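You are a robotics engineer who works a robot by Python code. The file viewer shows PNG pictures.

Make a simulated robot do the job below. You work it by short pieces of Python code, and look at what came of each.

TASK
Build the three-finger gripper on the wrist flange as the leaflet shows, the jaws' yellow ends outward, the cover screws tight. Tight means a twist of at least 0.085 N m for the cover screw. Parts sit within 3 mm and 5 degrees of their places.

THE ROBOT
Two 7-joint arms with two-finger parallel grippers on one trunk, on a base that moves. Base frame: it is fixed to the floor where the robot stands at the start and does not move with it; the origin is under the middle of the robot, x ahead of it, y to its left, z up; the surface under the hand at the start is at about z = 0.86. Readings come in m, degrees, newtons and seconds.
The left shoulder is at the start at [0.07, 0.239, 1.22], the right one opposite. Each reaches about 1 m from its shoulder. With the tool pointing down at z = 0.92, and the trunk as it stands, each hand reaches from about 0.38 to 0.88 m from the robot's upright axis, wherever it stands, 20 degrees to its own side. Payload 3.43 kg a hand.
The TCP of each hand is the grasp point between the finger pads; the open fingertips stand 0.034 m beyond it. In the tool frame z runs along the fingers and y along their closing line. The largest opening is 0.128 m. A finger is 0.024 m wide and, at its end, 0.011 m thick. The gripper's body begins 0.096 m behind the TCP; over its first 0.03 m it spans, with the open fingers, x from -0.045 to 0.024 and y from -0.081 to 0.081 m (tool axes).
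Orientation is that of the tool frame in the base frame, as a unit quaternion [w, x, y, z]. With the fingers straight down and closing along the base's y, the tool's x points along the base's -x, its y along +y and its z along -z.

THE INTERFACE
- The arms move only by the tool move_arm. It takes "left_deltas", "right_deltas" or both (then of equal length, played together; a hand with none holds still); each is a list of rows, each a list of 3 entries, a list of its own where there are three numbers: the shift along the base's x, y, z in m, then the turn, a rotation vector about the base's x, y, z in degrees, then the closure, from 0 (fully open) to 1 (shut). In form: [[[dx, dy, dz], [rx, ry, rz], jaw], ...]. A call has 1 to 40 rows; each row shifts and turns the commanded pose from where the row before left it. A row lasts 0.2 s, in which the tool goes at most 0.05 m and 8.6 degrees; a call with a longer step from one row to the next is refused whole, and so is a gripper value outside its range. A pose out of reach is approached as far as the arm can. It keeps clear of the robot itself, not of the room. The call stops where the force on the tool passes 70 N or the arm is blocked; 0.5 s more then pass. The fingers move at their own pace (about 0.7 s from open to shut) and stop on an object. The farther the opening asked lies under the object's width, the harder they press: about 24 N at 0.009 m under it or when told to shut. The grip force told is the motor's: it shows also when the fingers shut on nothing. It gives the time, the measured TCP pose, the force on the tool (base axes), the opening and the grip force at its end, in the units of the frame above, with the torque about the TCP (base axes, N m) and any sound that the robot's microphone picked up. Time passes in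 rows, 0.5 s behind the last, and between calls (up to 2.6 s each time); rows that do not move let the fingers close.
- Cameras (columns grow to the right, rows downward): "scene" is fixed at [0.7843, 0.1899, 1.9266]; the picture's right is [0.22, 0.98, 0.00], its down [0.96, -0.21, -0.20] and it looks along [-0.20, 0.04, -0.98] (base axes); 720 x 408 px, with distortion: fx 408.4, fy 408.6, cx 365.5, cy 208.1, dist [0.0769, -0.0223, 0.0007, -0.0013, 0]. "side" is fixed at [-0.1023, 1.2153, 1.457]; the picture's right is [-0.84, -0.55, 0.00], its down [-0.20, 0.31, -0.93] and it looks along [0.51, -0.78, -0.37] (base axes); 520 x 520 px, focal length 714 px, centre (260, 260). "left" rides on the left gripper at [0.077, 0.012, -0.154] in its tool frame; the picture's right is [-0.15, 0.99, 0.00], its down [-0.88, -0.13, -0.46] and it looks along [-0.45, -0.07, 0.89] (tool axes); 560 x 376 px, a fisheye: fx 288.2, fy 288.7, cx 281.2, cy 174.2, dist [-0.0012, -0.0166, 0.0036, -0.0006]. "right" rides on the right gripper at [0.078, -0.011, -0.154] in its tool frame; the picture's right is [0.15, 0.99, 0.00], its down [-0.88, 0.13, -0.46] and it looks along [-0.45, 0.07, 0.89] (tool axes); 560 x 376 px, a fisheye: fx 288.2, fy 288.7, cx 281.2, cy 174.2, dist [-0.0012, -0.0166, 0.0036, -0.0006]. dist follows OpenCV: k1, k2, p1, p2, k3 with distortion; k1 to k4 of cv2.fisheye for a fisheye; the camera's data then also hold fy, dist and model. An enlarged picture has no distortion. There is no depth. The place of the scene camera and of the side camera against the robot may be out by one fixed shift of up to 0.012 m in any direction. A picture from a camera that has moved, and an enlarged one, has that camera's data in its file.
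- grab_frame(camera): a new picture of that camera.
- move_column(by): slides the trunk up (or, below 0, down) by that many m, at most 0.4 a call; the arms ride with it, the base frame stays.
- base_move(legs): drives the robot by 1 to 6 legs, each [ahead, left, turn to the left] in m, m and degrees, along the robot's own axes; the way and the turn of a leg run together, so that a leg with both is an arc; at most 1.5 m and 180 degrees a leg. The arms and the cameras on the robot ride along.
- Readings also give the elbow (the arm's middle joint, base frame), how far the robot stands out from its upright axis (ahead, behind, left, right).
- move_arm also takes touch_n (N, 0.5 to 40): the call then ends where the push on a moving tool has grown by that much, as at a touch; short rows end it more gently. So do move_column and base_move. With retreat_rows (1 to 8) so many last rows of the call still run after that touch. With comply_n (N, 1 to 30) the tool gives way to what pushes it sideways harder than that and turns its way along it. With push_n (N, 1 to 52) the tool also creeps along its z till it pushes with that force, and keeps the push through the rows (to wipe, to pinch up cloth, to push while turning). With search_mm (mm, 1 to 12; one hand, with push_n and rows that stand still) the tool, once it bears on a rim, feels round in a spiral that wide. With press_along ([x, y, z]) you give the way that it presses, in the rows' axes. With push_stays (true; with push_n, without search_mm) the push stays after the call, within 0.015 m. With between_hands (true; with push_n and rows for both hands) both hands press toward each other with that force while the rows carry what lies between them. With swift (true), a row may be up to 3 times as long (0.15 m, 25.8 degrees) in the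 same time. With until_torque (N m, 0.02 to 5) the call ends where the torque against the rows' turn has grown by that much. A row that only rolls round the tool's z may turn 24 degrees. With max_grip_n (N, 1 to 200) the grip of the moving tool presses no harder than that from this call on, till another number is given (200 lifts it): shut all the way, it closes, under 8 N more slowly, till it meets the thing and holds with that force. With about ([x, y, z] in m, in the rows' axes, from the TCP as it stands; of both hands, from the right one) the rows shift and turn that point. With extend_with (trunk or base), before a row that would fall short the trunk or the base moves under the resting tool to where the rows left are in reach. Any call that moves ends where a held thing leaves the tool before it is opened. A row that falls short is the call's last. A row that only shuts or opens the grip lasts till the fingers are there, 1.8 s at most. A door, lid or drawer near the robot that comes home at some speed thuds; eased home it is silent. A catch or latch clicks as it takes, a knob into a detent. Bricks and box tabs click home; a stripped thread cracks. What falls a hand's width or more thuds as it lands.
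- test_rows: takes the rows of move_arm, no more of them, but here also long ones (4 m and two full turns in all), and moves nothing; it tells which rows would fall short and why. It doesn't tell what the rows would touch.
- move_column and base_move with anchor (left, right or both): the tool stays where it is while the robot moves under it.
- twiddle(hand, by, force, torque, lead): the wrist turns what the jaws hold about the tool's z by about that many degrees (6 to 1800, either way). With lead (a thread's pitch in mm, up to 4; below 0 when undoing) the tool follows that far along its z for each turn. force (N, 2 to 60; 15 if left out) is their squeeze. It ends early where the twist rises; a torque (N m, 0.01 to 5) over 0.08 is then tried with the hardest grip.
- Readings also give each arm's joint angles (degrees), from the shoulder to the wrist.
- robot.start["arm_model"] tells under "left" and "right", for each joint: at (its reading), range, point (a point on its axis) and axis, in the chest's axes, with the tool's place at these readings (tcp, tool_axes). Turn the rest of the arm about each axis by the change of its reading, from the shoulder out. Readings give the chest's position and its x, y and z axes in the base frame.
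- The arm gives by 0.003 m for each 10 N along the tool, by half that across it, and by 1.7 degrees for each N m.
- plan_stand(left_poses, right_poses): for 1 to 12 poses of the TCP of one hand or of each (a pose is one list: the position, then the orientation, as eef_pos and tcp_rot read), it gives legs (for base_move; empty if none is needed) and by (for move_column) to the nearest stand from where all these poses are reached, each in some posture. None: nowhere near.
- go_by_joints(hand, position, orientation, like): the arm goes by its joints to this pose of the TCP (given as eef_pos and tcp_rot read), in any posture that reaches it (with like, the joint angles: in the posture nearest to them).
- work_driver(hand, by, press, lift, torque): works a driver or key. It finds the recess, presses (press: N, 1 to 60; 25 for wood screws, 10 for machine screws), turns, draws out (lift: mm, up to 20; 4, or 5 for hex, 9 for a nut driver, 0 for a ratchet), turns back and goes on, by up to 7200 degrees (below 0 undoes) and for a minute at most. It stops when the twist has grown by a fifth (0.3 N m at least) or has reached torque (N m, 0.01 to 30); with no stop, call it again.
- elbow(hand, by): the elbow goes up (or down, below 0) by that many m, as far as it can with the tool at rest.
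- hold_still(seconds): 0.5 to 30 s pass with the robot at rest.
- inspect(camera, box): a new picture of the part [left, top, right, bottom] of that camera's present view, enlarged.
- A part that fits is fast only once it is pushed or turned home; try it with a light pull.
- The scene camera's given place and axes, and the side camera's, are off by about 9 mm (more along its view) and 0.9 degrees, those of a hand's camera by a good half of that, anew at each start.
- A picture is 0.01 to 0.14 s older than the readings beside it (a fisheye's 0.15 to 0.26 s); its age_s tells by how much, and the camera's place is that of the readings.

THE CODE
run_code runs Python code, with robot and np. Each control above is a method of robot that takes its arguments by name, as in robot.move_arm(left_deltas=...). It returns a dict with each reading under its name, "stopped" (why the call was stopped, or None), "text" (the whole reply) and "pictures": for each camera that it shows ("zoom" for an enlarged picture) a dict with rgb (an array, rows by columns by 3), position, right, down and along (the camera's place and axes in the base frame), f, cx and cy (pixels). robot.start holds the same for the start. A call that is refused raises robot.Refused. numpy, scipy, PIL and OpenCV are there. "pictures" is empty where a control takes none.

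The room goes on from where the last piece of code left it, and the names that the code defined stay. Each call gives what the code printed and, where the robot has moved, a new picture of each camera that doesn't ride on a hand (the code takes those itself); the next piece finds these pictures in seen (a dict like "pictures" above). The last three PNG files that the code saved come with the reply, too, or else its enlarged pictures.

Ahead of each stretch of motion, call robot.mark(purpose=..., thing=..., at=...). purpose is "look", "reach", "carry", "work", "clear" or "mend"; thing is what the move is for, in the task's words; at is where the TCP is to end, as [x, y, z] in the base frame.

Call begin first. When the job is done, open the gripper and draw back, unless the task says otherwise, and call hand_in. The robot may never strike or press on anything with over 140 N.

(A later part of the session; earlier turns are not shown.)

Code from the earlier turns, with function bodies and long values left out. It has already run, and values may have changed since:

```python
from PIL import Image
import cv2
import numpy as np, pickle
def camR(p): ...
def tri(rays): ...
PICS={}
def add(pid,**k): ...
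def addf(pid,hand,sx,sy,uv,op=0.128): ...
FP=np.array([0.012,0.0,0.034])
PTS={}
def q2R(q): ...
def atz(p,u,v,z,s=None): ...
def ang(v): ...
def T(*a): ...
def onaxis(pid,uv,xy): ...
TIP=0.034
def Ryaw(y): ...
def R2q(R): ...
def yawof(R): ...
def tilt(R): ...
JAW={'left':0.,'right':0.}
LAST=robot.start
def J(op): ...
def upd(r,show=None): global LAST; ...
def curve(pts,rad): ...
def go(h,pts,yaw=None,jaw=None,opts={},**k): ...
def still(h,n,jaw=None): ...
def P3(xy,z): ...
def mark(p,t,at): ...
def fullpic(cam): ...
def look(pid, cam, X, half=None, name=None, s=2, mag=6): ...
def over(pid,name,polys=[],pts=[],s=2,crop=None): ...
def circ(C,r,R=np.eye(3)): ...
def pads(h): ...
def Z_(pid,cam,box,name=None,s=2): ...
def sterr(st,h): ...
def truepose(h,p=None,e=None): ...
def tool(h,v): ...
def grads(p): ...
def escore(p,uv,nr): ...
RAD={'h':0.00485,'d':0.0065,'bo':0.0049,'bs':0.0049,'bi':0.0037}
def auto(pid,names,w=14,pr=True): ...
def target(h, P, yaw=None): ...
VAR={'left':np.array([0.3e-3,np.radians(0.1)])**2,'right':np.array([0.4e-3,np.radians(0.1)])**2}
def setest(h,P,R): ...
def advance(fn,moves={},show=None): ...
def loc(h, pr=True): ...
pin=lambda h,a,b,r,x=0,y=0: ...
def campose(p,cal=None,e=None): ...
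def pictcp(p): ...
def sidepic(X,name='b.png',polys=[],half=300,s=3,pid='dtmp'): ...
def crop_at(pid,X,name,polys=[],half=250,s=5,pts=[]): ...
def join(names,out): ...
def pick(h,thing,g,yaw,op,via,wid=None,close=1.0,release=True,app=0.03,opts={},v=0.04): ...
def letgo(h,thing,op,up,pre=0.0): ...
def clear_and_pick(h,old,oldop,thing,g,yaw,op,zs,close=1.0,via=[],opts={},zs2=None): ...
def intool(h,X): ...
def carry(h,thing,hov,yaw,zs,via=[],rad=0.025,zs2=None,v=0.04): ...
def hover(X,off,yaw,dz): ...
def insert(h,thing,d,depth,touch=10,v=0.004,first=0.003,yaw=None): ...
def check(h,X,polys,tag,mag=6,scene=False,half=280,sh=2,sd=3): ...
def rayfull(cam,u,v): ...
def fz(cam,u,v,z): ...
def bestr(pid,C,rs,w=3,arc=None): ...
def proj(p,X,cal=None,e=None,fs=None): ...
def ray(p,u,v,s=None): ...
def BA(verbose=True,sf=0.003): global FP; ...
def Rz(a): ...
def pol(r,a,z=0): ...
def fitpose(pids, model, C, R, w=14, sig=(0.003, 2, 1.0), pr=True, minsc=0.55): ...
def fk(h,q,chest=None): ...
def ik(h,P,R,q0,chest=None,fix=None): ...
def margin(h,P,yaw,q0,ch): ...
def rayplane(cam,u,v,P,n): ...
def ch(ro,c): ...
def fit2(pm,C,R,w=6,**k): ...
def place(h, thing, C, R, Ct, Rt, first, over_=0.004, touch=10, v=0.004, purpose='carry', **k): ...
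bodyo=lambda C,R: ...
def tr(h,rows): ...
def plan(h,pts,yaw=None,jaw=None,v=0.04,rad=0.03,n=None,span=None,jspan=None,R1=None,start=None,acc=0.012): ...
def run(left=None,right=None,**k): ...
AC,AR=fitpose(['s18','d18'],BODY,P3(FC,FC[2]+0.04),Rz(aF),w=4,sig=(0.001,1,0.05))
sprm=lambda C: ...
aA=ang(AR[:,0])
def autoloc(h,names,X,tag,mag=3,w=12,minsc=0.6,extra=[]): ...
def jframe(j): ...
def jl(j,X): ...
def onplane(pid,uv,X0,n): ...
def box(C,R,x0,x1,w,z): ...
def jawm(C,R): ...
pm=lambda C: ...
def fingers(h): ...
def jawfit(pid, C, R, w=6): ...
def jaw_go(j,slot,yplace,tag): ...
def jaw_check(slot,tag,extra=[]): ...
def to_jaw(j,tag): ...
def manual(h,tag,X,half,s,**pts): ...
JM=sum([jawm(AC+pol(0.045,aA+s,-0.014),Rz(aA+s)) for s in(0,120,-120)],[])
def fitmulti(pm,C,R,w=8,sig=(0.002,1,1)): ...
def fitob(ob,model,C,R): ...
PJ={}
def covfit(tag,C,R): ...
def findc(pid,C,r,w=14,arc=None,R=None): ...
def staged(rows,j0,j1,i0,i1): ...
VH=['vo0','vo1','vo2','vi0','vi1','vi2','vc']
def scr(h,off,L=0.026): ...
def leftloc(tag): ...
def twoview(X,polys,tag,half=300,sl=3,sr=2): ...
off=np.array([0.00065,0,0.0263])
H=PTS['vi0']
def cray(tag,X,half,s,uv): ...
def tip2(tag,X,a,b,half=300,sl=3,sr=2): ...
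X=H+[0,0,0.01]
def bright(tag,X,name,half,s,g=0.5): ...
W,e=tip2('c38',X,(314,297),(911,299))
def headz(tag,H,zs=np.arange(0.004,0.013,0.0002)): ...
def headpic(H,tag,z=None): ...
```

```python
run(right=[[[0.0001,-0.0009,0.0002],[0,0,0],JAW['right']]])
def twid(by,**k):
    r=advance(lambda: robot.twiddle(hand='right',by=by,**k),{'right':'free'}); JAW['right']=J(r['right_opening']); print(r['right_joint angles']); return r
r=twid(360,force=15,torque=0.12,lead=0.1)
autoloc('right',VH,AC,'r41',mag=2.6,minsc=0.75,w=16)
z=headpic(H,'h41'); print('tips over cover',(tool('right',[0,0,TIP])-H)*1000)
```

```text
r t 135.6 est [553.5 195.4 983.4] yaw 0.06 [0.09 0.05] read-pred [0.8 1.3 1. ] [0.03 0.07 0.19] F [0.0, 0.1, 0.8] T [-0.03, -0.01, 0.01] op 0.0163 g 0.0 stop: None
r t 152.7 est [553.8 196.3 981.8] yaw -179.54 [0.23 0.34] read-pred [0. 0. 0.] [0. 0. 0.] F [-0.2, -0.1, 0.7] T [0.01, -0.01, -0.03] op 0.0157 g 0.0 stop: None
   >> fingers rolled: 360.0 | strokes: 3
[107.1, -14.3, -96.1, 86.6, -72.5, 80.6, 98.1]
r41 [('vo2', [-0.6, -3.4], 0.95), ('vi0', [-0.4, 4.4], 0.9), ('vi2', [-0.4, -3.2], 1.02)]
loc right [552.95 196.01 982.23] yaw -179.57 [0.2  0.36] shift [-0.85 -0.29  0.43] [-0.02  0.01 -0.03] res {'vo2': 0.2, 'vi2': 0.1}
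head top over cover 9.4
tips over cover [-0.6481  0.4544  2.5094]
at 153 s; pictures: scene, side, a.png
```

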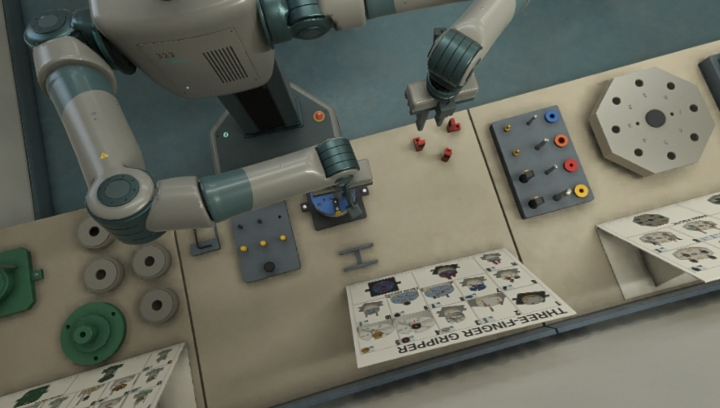

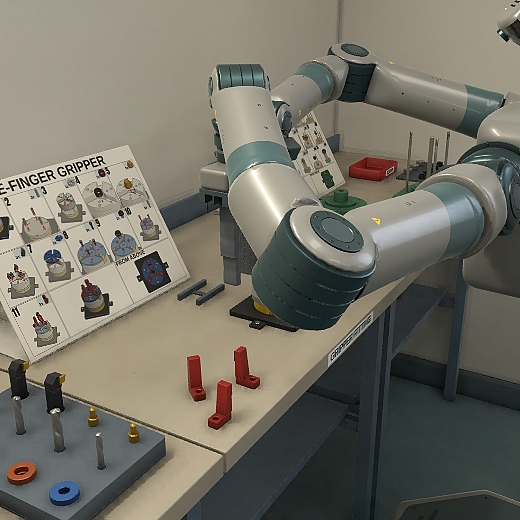

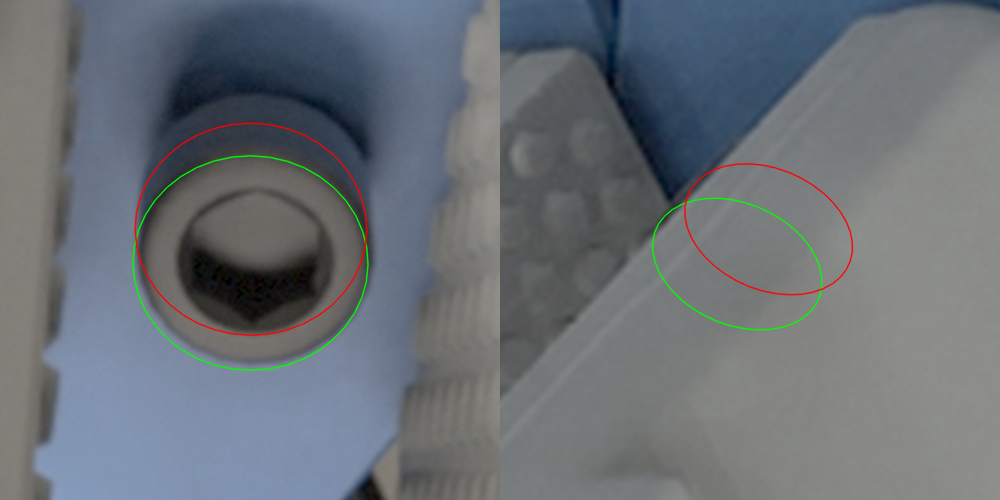

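```python
over('r41','a.png',[circ(PTS[k],RAD[k.rstrip('012')][0][0]) for k in VH],[PJ[k] for k in PJ])
look('s41','scene',AC); crop_at('s41',AC,'t1.png',[circ(H+[0,0,0.009],0.0048)],half=400,s=3)
look('l41','left',AC); crop_at('l41',AC,'t2.png',[circ(H+[0,0,0.009],0.0048)],half=400,s=2); join(['t1.png','t2.png'],'b.png')
```

```text
at 153 s; pictures: a.png, b.png
```

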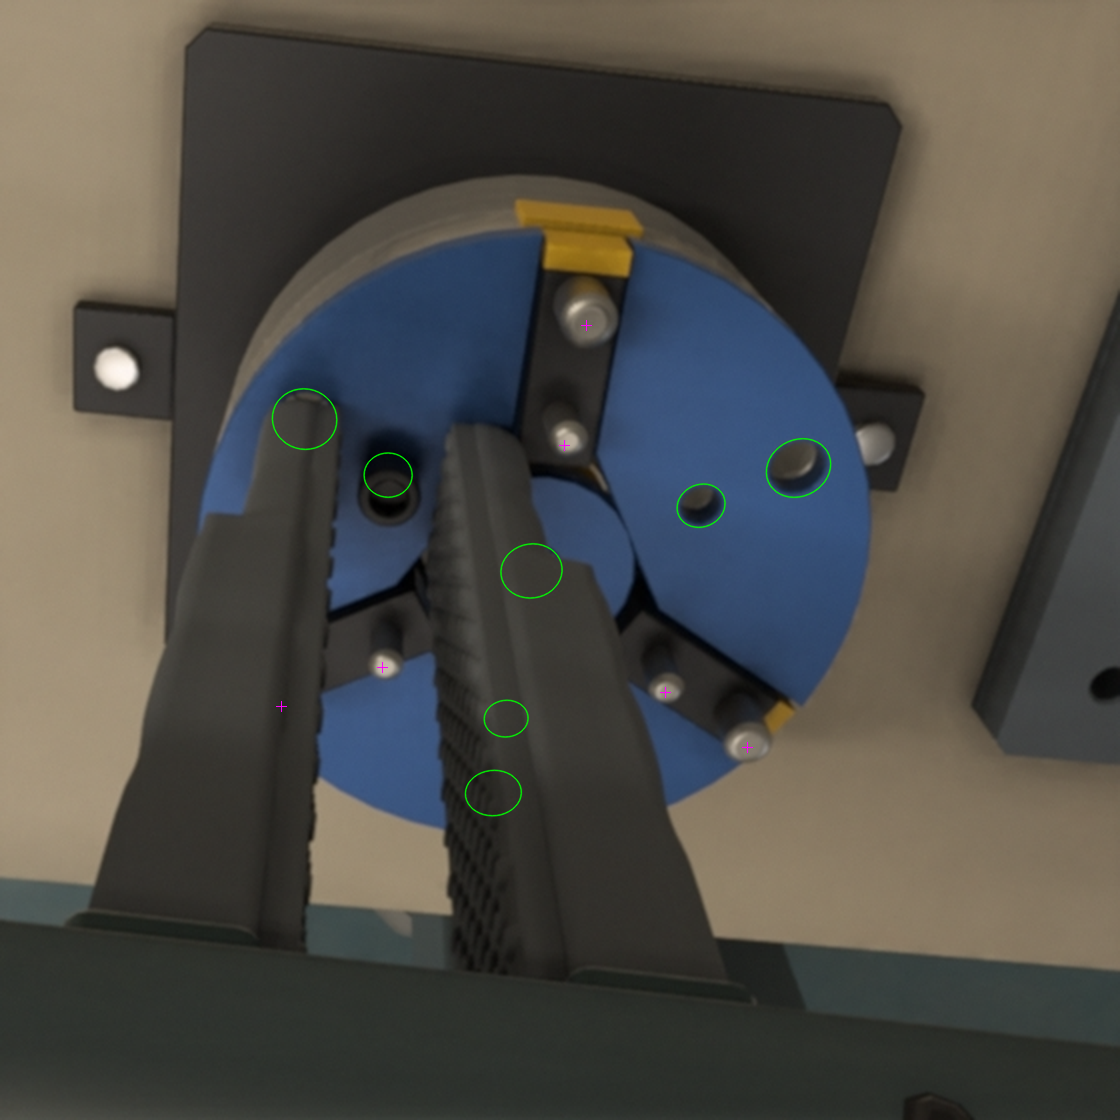

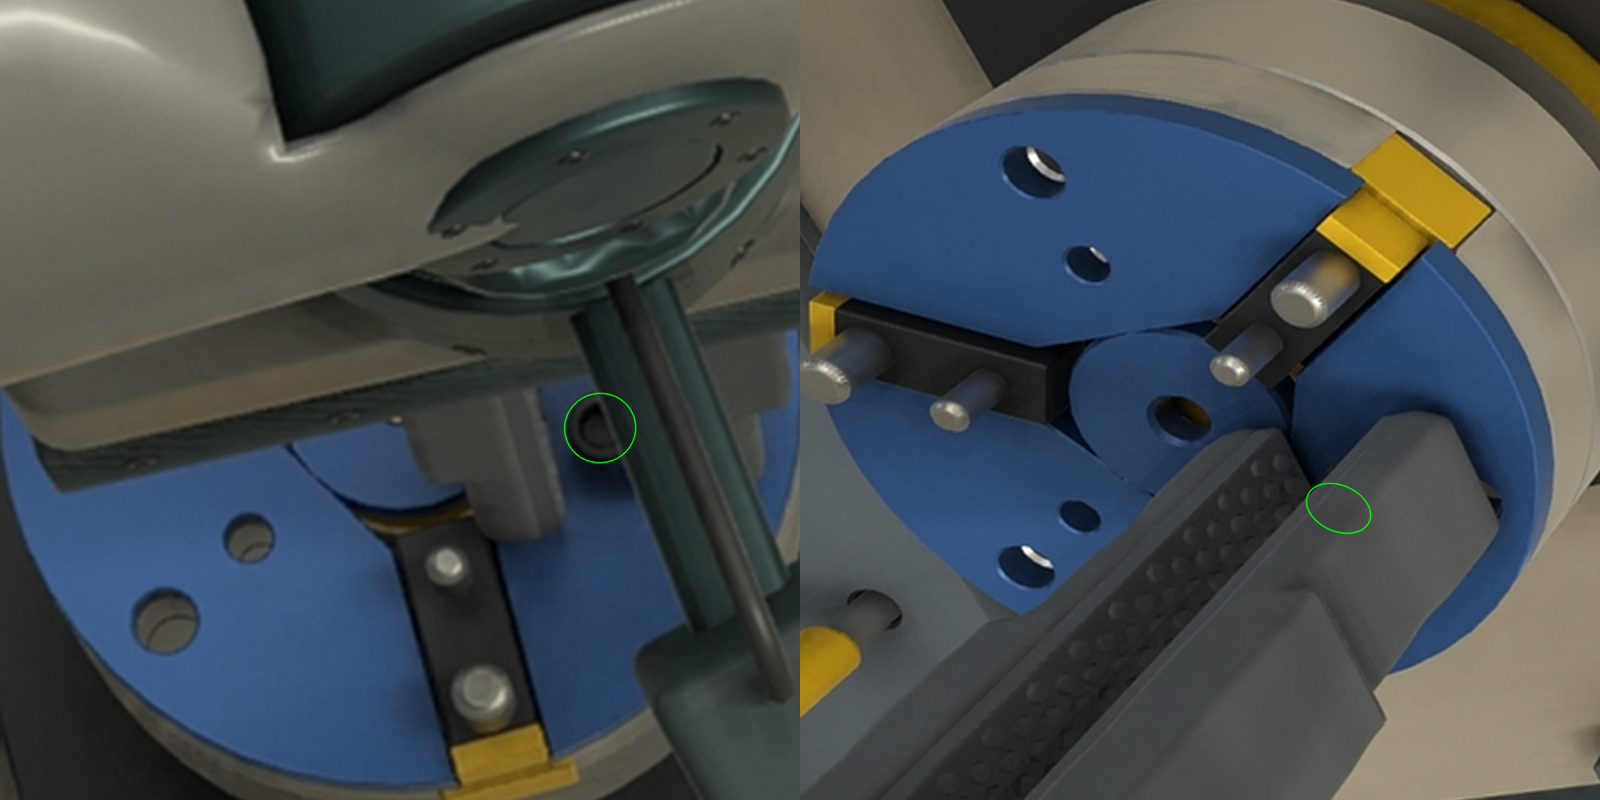

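```python
LV=['vo1','vi1','vc','vo2','vi2']; leftloc('l41x')
for k,a,b in(('Bb',(498,302),(624,142)),('Bs',(428,368),(530,234)),('Cs',(148,415),(204,325)),('Cb',(23,378),(75,292))):
    W,e=tri([cray('l41',AC,400,2,a),cray('s37',AC,400,3,b)]); PTS['q'+k]=W; print(k,((W-AC)@Rz(aA+{'B':120,'C':-120}[k[0]])*1000).round(2),np.round(np.array(e)*1000,2))
zq=np.mean([PTS['q'+k][2] for k in('Bb','Bs','Cs','Cb')])
for k,b in(('As',(444,566)),('Ab',(478,693))):
    o,d=cray('s37',AC,400,3,b); PTS['q'+k]=o+d*(zq-o[2])/d[2]; print(k,((PTS['q'+k]-AC)@Rz(aA)*1000).round(2))
add('r41',boltL=(116,368),qAb=(588,316),qAs=(566,436),qBs=(384,663),qCs=(666,687),qCb=(747,744)); VAR['right']=np.array([1e-6,np.radians(0.3)**2]); loc('right')
print('head',tri([cray('h41h',H+[0,0,0.008],250,3,(252,260)),cray('s41',AC,400,3,(597,428))]),H)
z=headpic(H,'h41b')
```

```text
l41x [('vo1', [0.6, 0.2], 1.0), ('vi1', [0.4, -0.0], 1.09), ('vc', [0.8, -0.4], 1.08), ('vo2', [-0.0, -0.0], 1.14), ('vi2', [0.2, 0.2], 1.17)]
loc left [ 452.23  419.74 1068.58] yaw 1.95 [ 0.08 -0.18] shift [-0.17  0.11  0.27] [-0.    0.02  0.01] res {'f1': 0.4, 'f3': 0.3, 'vo1': 0.2, 'vi1': 0.1, 'vc': 0.6, 'vo2': 0.4, 'vi2': 0.3}
Bb [44.58  0.26 17.21] [0.28 0.28]
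Bs [26.61  0.27 17.21] [0.27 0.27]
Cs [26.09 -0.01 17.32] [0.12 0.12]
Cb [44.15 -0.17 16.74] [0.03 0.03]
As [27.8   0.13 17.12]
Ab [45.77  0.07 17.12]
loc right [551.98 195.81 981.79] yaw -179.53 [ 0.25 -0.27] shift [-0.98 -0.2  -0.44] [ 0.05 -0.63  0.05] res {'vo2': 1.1, 'vi2': 1.0, 'boltL': 0.2, 'qAb': 0.9, 'qAs': 0.5, 'qBs': 0.6, 'qCs': 0.9, 'qCb': 0.9}
head (array([0.553 , 0.1954, 0.9538]), [np.float64(0.00016062027792154506), np.float64(0.00016062027792138666)]) [0.5534 0.1957 0.9457]
head top over cover 10.4
at 153 s; pictures: a.png
```

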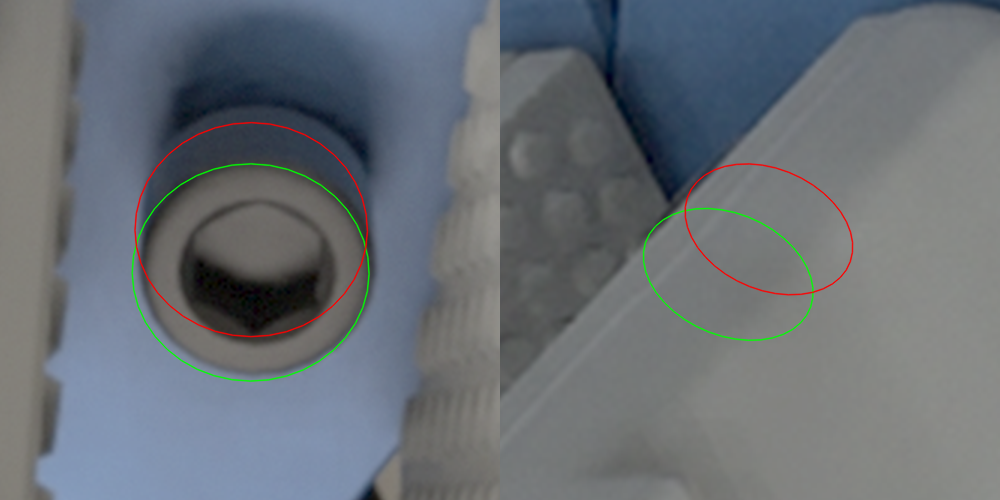

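```python
run(right=[[[0.0008,0.0,0.0006],[0,0,0],JAW['right']]])
r=twid(1080,force=15,torque=0.12,lead=0.05)
print(r['text'][-300:])
look('r42','right',AC,mag=2.6); over('r42','a.png',[circ(PTS[k],RAD[k.rstrip('012')][0][0]) for k in VH],[PTS[k] for k in PTS if k[0]=='q']+[PTS['boltL'],PTS['boltR']])
look('l42','left',AC); crop_at('l42',H,'b.png',[circ(H+[0,0,0.006],0.0048)],half=300,s=3)
```

```text
r t 153.3 est [553.  195.8 982.5] yaw -179.54 [ 0.25 -0.2 ] read-pred [ 2.2 -0.5  1.2] [-0.03  0.61 -0.13] F [0.7, -0.1, 0.2] T [-0.02, -0.03, -0.01] op 0.0157 g 0.0 stop: None
r t 215.1 est [554.6 195.3 983.2] yaw 179.89 [0.11 0.34] read-pred [0. 0. 0.] [0. 0. 0.] F [-0.3, -0.4, 0.2] T [0.01, 0.01, 0.01] op 0.016 g 0.0 stop: None
   >> fingers rolled: 1080.0 | strokes: 7
[105.2, -14.0, -94.1, 86.8, -74.6, 82.8, 99.3]
, 1.2529]
trunk travel left (down, up): [-0.628, 0.312]
robot x, y, heading: [0.1086, -0.0427, -0.1]
stands out: [0.544, 0.299, 0.745, 0.309]
chest position: [0.1148, -0.0362, 1.1473]
chest axes: [[1.0, -0.0023, -0.003], [0.0022, 1.0, -0.0029], [0.003, 0.0029, 1.0]]
fingers rolled: 1080.0
strokes: 7
at 215 s; pictures: scene, side, a.png, b.png
```

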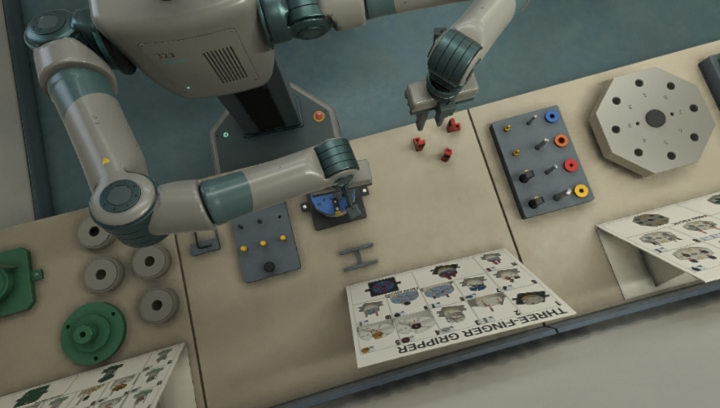

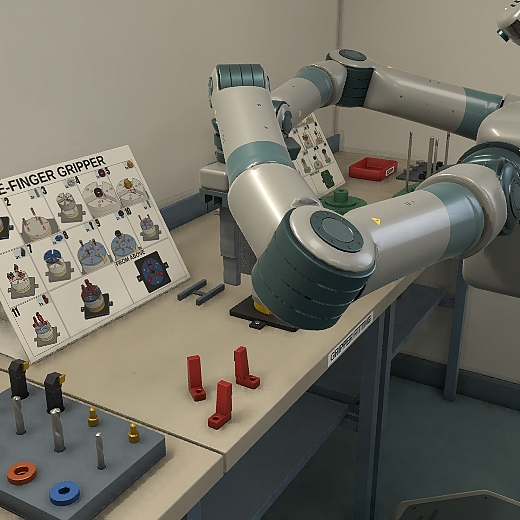

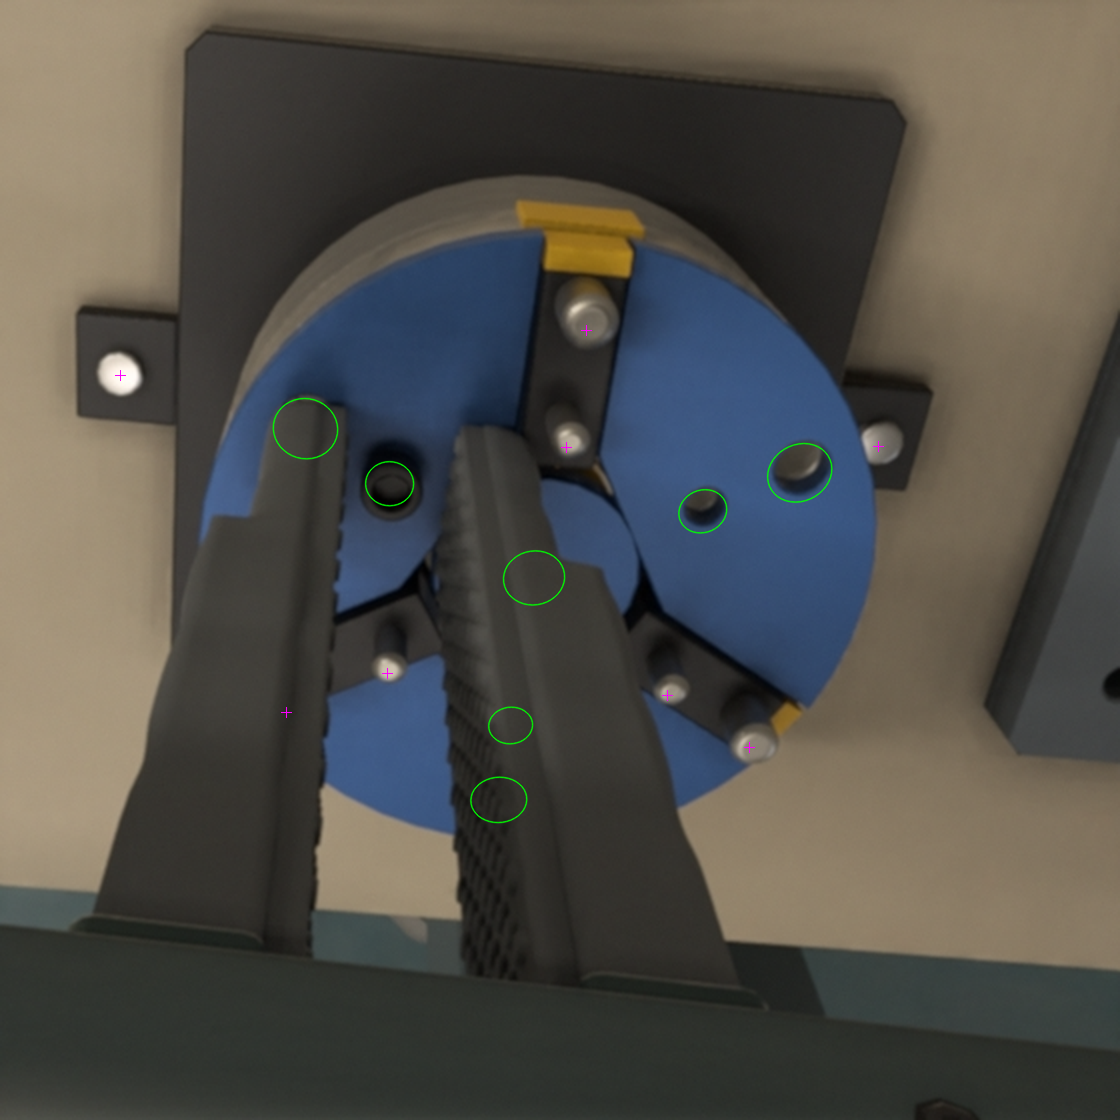

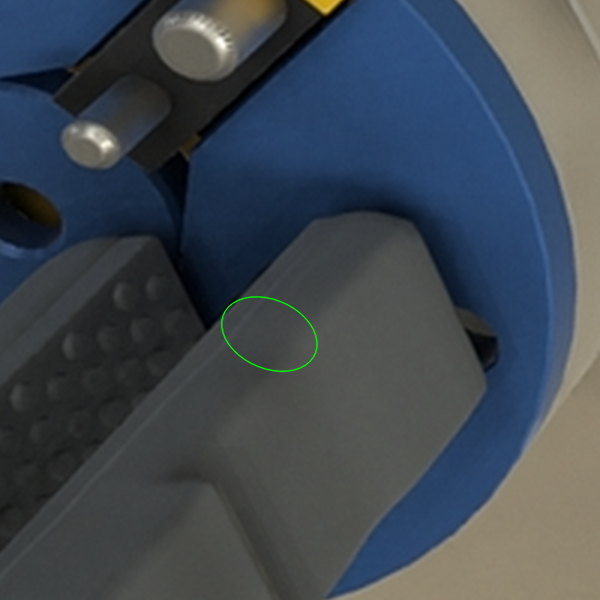

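```python
add('r42',boltL=(119,373),qAb=(589,316),qAs=(568,436),qBs=(389,666),qCs=(672,688),qCb=(754,745)); auto('r42',['vo2','vi2'],w=8); VAR['right']=np.array([1e-6,np.radians(0.3)**2]); loc('right')
z=headpic(H,'h42')
def rect(pid,C,half=0.012,n=480):
    a=np.linspace(-half,half,n); X=np.array(C)+np.stack(np.meshgrid(a,a,indexing='ij')+[np.zeros((n,n))] if False else list(np.meshgrid(a,a,indexing='ij'))+[np.zeros((n,n))],-1)
    uv=(proj(PICS[pid],X)-0.5).astype(np.float32); return cv2.remap(PICS[pid]['rgb'],uv[...,0],uv[...,1],cv2.INTER_CUBIC)
ims=[rect(k,H+[0,0,0.006]) for k in('h40h','h41bh','h42h')]
for im in ims: cv2.circle(im,(240,240),96,(255,0,0),1)
Image.fromarray(np.hstack(ims)).save('b.png'); print('tips over cover',(tool('right',[0,0,TIP])-H)*1000)
```

```text
r42 [('vo2', [1.6, -2.2], np.float64(0.97)), ('vi2', [1.4, -2.2], np.float64(1.03))]
loc right [552.32 195.12 982.37] yaw 179.96 [ 0.2  -0.37] shift [-2.28 -0.18 -0.83] [ 0.08 -0.72  0.07] res {'boltL': 0.3, 'qAb': 0.9, 'qAs': 0.9, 'qBs': 0.8, 'qCs': 0.8, 'qCb': 1.1, 'vo2': 2.0, 'vi2': 1.7}
head top over cover 7.6
tips over cover [-0.8518 -0.446   2.6525]
at 215 s; pictures: a.png, b.png
```

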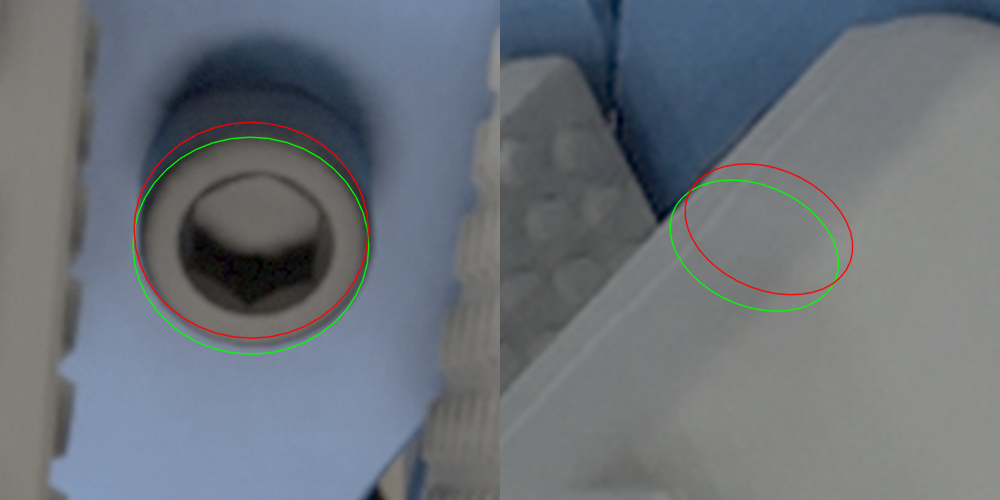

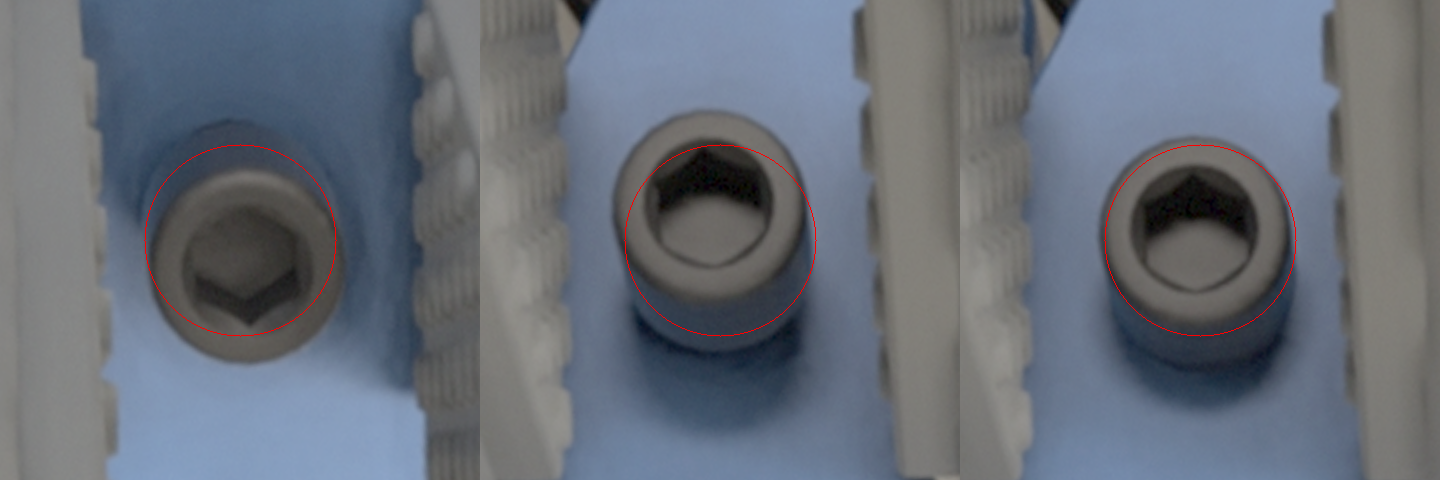

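```python
r=twid(540,force=15,torque=0.12,lead=0.05)
print(r['text'][-300:])
look('r43','right',AC,mag=2.6); over('r43','a.png',[circ(PTS[k],RAD[k.rstrip('012')][0][0]) for k in VH],[PTS[k] for k in PTS if k[0]=='q']+[PTS['boltL'],PTS['boltR']])
look('l43','left',AC); crop_at('l43',H,'b.png',[circ(H+[0,0,0.006],0.0048)],half=300,s=3)
```

```text
r t 262.5 est [553.1 197.4 981.4] yaw -130.82 [0. 0.] read-pred [0. 0. 0.] [0. 0. 0.] F [-0.2, -0.2, -0.2] T [-0.03, 0.02, 0.02] op 0.0148 g 0.0 stop: the twist at the wrist rose to the torque asked for
   >> fingers rolled: 297.0 | strokes: 7 | stopped: the twist at the wrist rose to the torque asked for
[102.2, -14.2, -90.9, 86.8, -78.2, 86.7, 51.1]
t x, y, heading: [0.1086, -0.0427, -0.1]
stands out: [0.544, 0.299, 0.745, 0.309]
chest position: [0.1148, -0.0362, 1.1473]
chest axes: [[1.0, -0.0023, -0.003], [0.0022, 1.0, -0.0029], [0.003, 0.0029, 1.0]]
fingers rolled: 297.0
strokes: 7
stopped: the twist at the wrist rose to the torque asked for
at 263 s; pictures: scene, side, a.png, b.png
```

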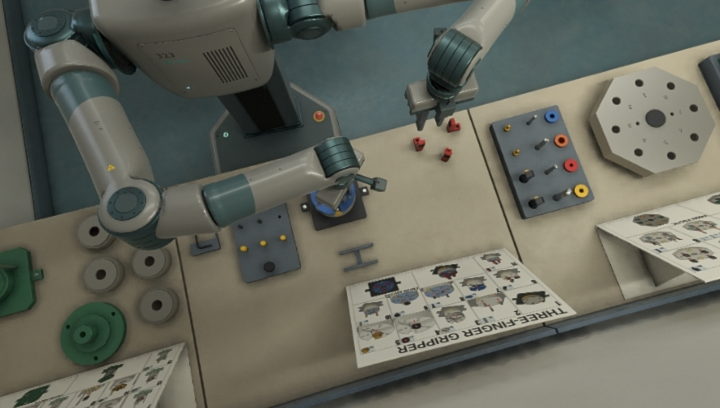

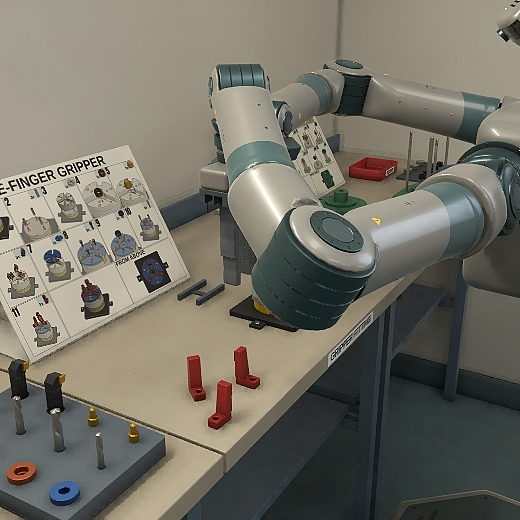

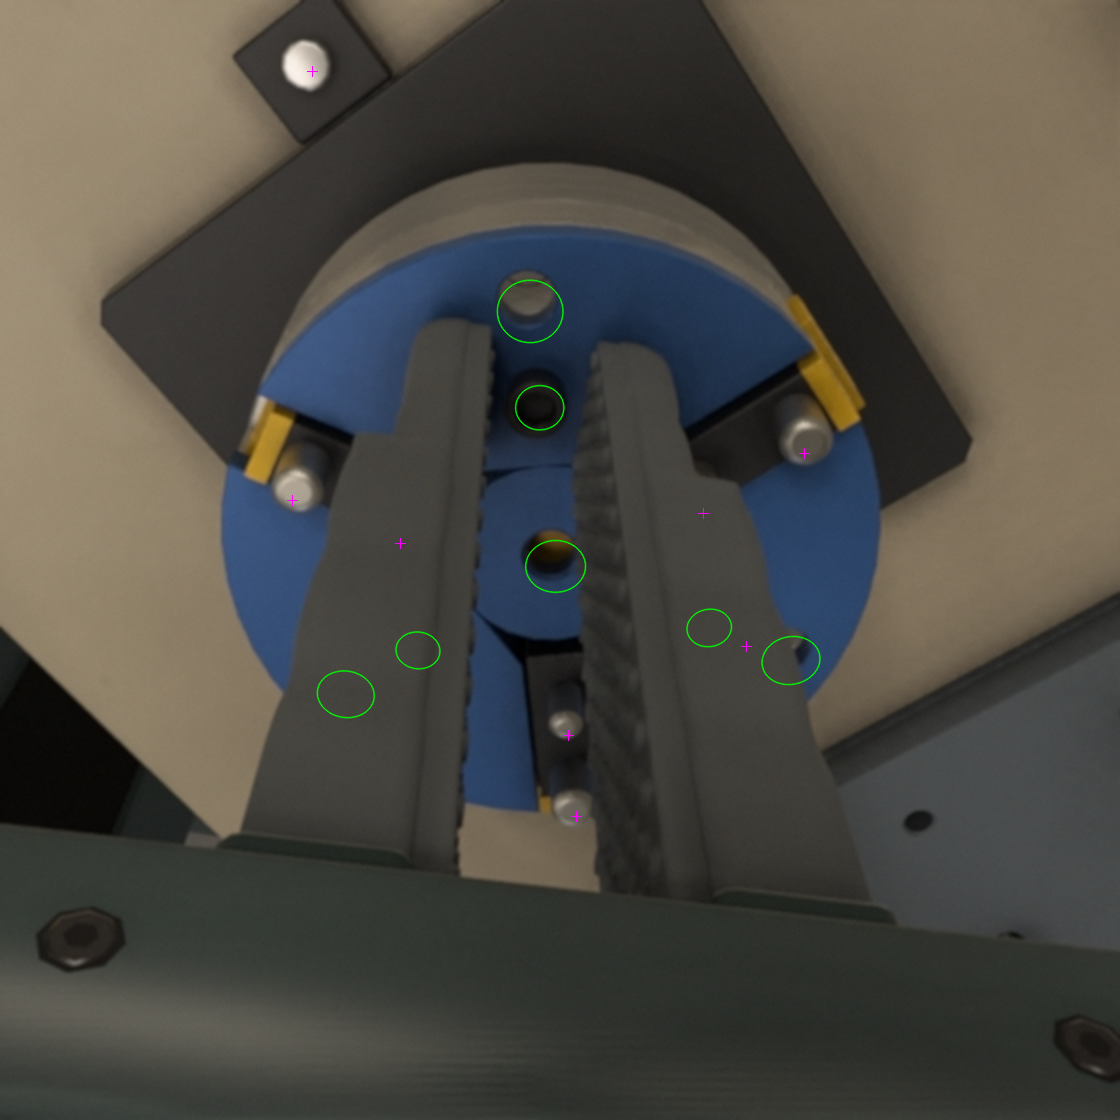

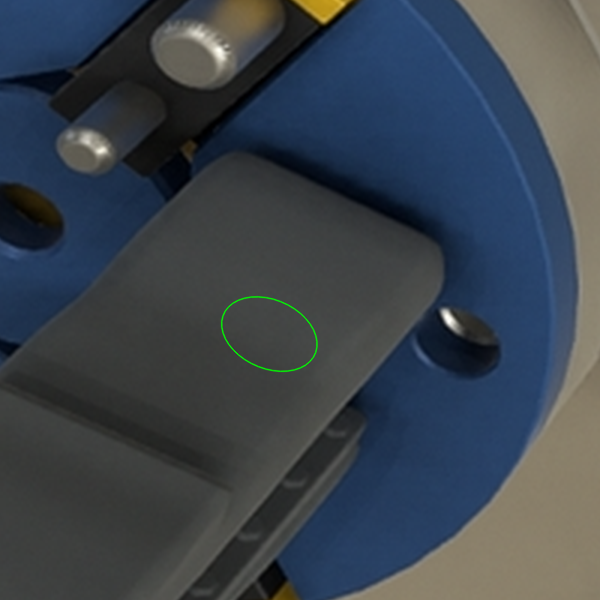

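```python
add('r43',boltL=(306,64),qAb=(806,442),qCs=(565,723),qCb=(572,808)); auto('r43',['vo0','vc'],w=10); VAR['right']=np.array([1e-6,np.radians(0.3)**2]); loc('right')
leftloc('l43x')
z=headpic(H,'h43'); print('tips over cover',(tool('right',[0,0,TIP])-H)*1000)
ims=[rect(k,H+[0,0,0.006]) for k in('h42h','h43h')]
for im in ims: cv2.circle(im,(240,240),96,(255,0,0),1)
Image.fromarray(np.hstack(ims)).save('b.png')
def tips(h):
    op=LAST[h+'_opening']/2+FP[1]
    return [(tool(h,[[-0.012,s*op+0.0004,TIP],[0.012,s*op+0.0004,TIP],[0.012,s*(op+0.0095)+0.0004,TIP],[-0.012,s*(op+0.0095)+0.0004,TIP]]),(255,128,0)) for s in(1,-1)]
crop_at('l43x',H,'t1.png',tips('right')+JM,half=350,s=3); look('s43','scene',AC); crop_at('s43',AC,'t2.png',JM+tips('right'),half=400,s=3); join(['t1.png','t2.png'],'c.png')
```

```text
r43 [('vo0', [-1.6, -6.0], np.float64(0.72)), ('vc', [-3.2, -5.6], np.float64(0.99))]
loc right [552.43 195.72 981.99] yaw -130.68 [-0.07 -0.47] shift [-0.67 -1.68  0.59] [-0.07 -0.47  0.13] res {'boltL': 0.7, 'qAb': 2.6, 'qCs': 1.2, 'qCb': 0.3, 'vo0': 0.3, 'vc': 1.3}
l43x [('vo1', [1.8, -0.0], 1.02), ('vi1', [1.4, -0.0], 1.09), ('vc', [1.0, -0.6], 1.09), ('vo2', [-0.4, -0.2], 1.14), ('vi2', [-0.0, -0.2], 1.2)]
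loc left [ 452.24  419.6  1068.86] yaw 1.94 [ 0.09 -0.16] shift [ 0.   -0.14  0.28] [ 0.01  0.02 -0.  ] res {'f1': 0.5, 'f3': 0.3, 'vo1': 0.9, 'vi1': 0.6, 'vc': 0.4, 'vo2': 1.2, 'vi2': 0.8}
head top over cover 5.4
tips over cover [-0.6845  0.001   2.2726]
at 263 s; pictures: a.png, b.png, c.png
```

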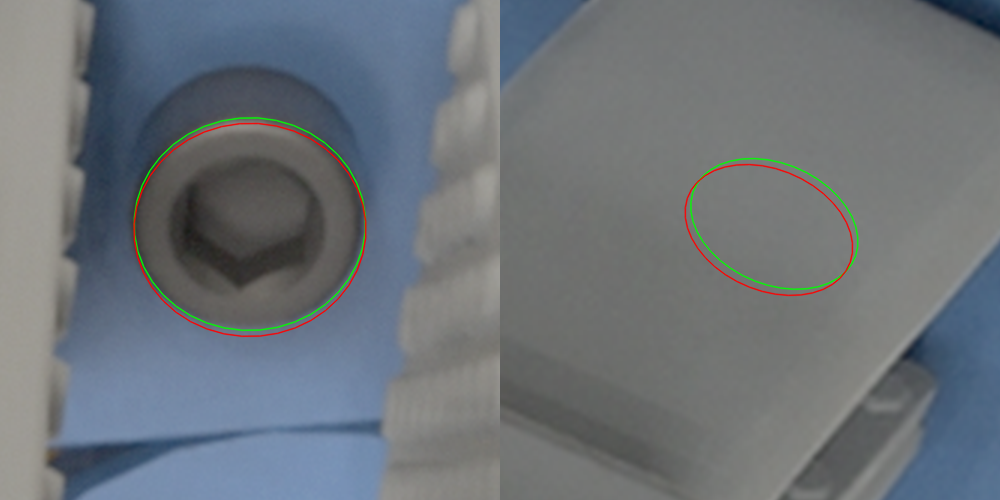

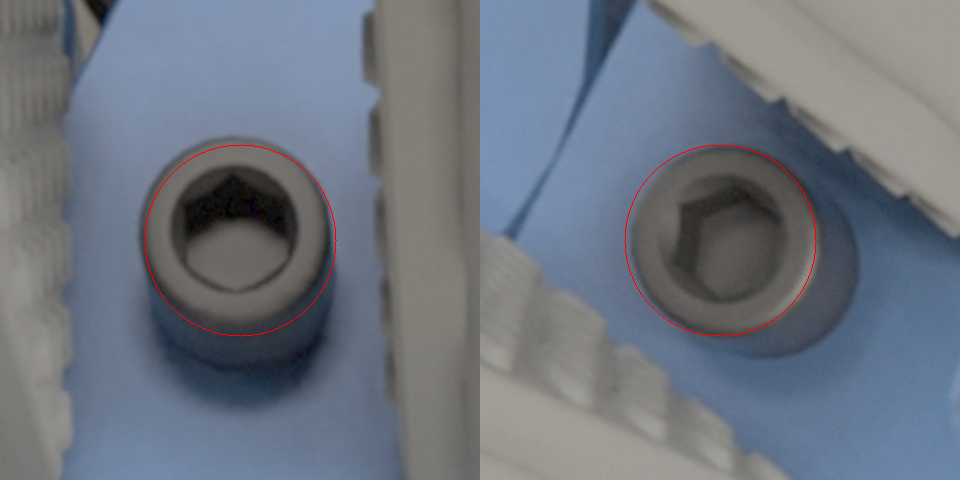

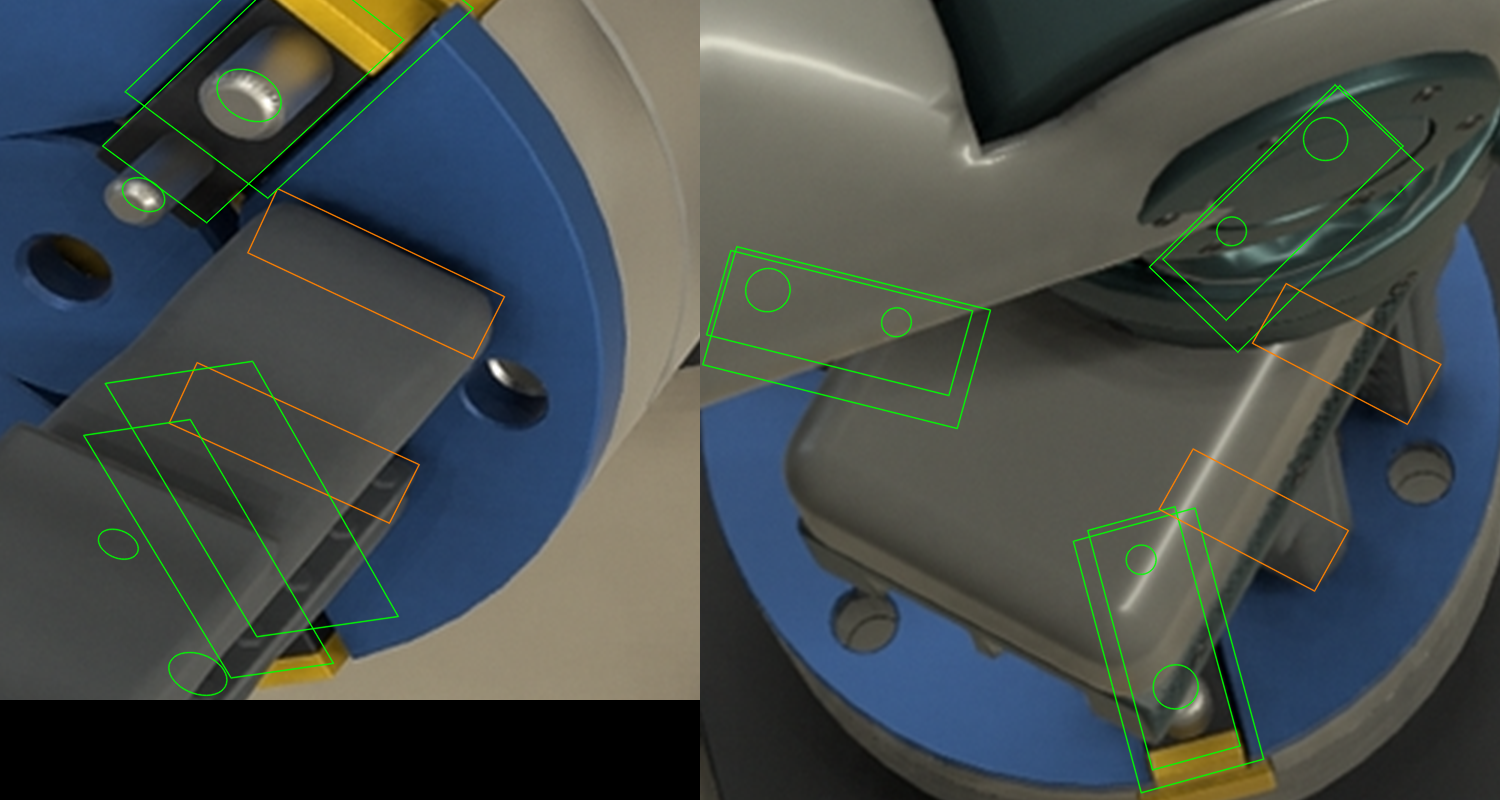

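```python
def clearance(H,yaw,half=0.0048,th=0.011):
    pts=[]
    for s in(1,-1):
        for x in np.linspace(-0.012,0.012,13):
            for y in(half,half+th): pts.append([x,s*y,0])
    W=np.array(pts)@Rz(yaw).T+H; best=[1,1]
    for a in(0,120,240):
        q=(W-AC)@Rz(aA+a); dx=np.maximum(np.maximum(0.018-q[:,0],q[:,0]-0.054),0); dy=np.abs(q[:,1])-0.0063
        d=np.where(dx>0,np.hypot(dx,np.maximum(dy,0)),dy); best[0]=min(best[0],d.min()); best[1]=min(best[1],np.hypot(q[:,0]-0.0265,q[:,1]).min()-0.003)
    return np.round(np.array(best)*1000,1)
for y in range(-200,-10,10): print(y,clearance(H,y),clearance(H,y,0.0088))
```

```text
-200 [-0.3  6.2] [0.1 5.9]
-190 [0.8 5. ] [-3.1  2.7]
-180 [2.5 5.8] [-1.5  1.9]
-170 [3.5 7.7] [-0.5  3.7]
-160 [3.3 8.8] [-0.6  4.8]
-150 [2.6 9.1] [-1.4  5.1]
-140 [1.5 8.5] [-2.9  4.5]
-130 [0.  6.2] [-3.4  3.1]
-120 [0.2 5.2] [-1.9  1.7]
-110 [-0.1  5.2] [-2.5  2.1]
-100 [0.6 7. ] [-3.6  3.9]
-90 [2.1 8.9] [-1.9  4.9]
-80 [3.1 9.2] [-0.8  5.2]
-70 [3.6 8.6] [-0.3  4.6]
-60 [3.4 7.1] [-0.5  3.2]
-50 [1.9 5.4] [-2.1  1.9]
-40 [0.4 5.4] [-3.4  3.9]
-30 [-0.5  7.2] [1.7 7.5]
-20 [-0.3  6.2] [0.1 5.9]
at 263 s; pictures: none, as the robot has not moved
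```

```python
mark('work','cover screw',truepose('right')[0])
def meanT(n=1,sec=1.0):
    T_=[];F_=[]
    for i in range(n):
        r=robot.hold_still(seconds=sec); upd(r); T_.append(r['right_wrist_torque']); F_.append(r['right_wrist_force'])
    print('T',np.array(T_)[:,2],np.mean(T_,0),'F',np.mean(F_,0)); return np.mean(T_,0)
run(right=[[[0.0003,0.0002,0],[0,0,0],JAW['right']]]+still('right',1,1.0)+still('right',3,1.0))
r=run(right=[[[0,0,0],[0,0,-2.0],1.0]]*10+still('right',4,1.0))
print(r['text'])
```

```text
r t 263.8 est [552.8 196.  981.9] yaw -130.69 [-0.01 -0.44] read-pred [ 0.5  1.3 -0.5] [ 0.52  0.3  -0.03] F [0.9, -1.0, -0.8] T [-0.06, 0.0, -0.01] op 0.0076 g 24.4 stop: None
r t 266.7 est [552.9 196.2 981.9] yaw -150.71 [-0.12 -0.35] read-pred [ 0.8  1.3 -0.4] [ 0.18  0.3  -0.13] F [0.5, 3.4, 0.2] T [0.05, -0.07, 0.06] op 0.0084 g 24.1 stop: None
time: 266.7
left_eef_pos: [0.4532, 0.4203, 1.0686]
left_tcp_rot: [0.001, -0.015, 1.0, -0.001]
left_wrist_force: [-0.1, 0.6, -0.2]
left_mean force: [0.08, 0.02, -0.06]
left_wrist_torque: [-0.01, 0.0, -0.01]
left_opening: 0.0333
left_grasp_force: 0.1
left_joint angles: [-14.0, 92.4, 43.8, 131.9, 112.4, -109.8, 49.0]
left_elbow: [0.2129, 0.624, 1.1786]
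right_eef_pos: [0.5536, 0.1973, 0.9815]
right_tcp_rot: [0.0, 0.968, 0.252, 0.001]
right_wrist_force: [0.5, 3.4, 0.2]
right_mean force: [0.9, 2.1, 0.01]
right_wrist_torque: [0.05, -0.07, 0.06]
right_opening: 0.0084
right_grasp_force: 24.1
right_joint angles: [103.3, -14.0, -92.1, 86.9, -77.0, 85.3, 70.9]
right_elbow: [0.5764, -0.1438, 1.2386]
right joints allow a turn about the tool's z of: [110.0, -240.0]
trunk travel left (down, up): [-0.628, 0.312]
robot x, y, heading: [0.1086, -0.0427, -0.1]
stands out: [0.543, 0.299, 0.745, 0.309]
chest position: [0.115, -0.0358, 1.1473]
chest axes: [[1.0, -0.0023, -0.0032], [0.0022, 1.0, -0.0032], [0.0032, 0.0032, 1.0]]
at 267 s; pictures: scene, side
```

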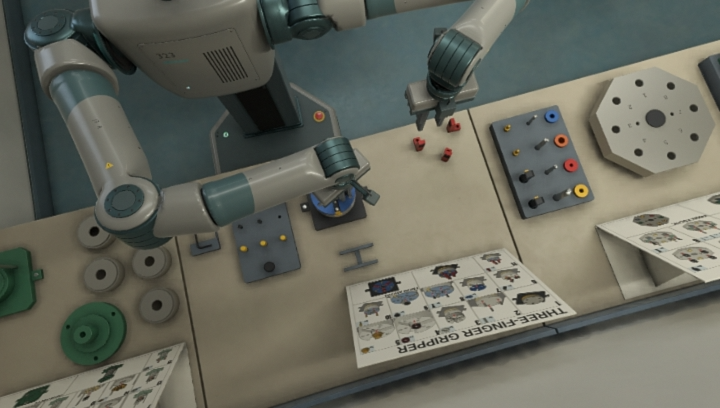

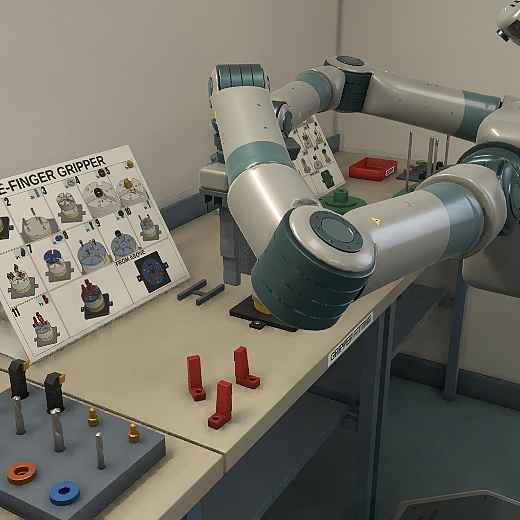

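```python
meanT(6,0.5)
X=H+[0,0,0.008]; look('h44','right',X,mag=6); p=PICS['h44']; p['rgb']=((p['rgb']/p['rgb'].max())**0.5*255).astype(np.uint8)
ims=[rect(k,H+[0,0,0.006],half=0.008) for k in('h43h','h44')]
Image.fromarray(np.hstack(ims)).save('b.png')
```

```text
T [0.04 0.06 0.01 0.05 0.06 0.01] [ 0.0767 -0.0533  0.0383] F [1.1167 2.65   0.05  ]
at 270 s; pictures: scene, side, b.png
```

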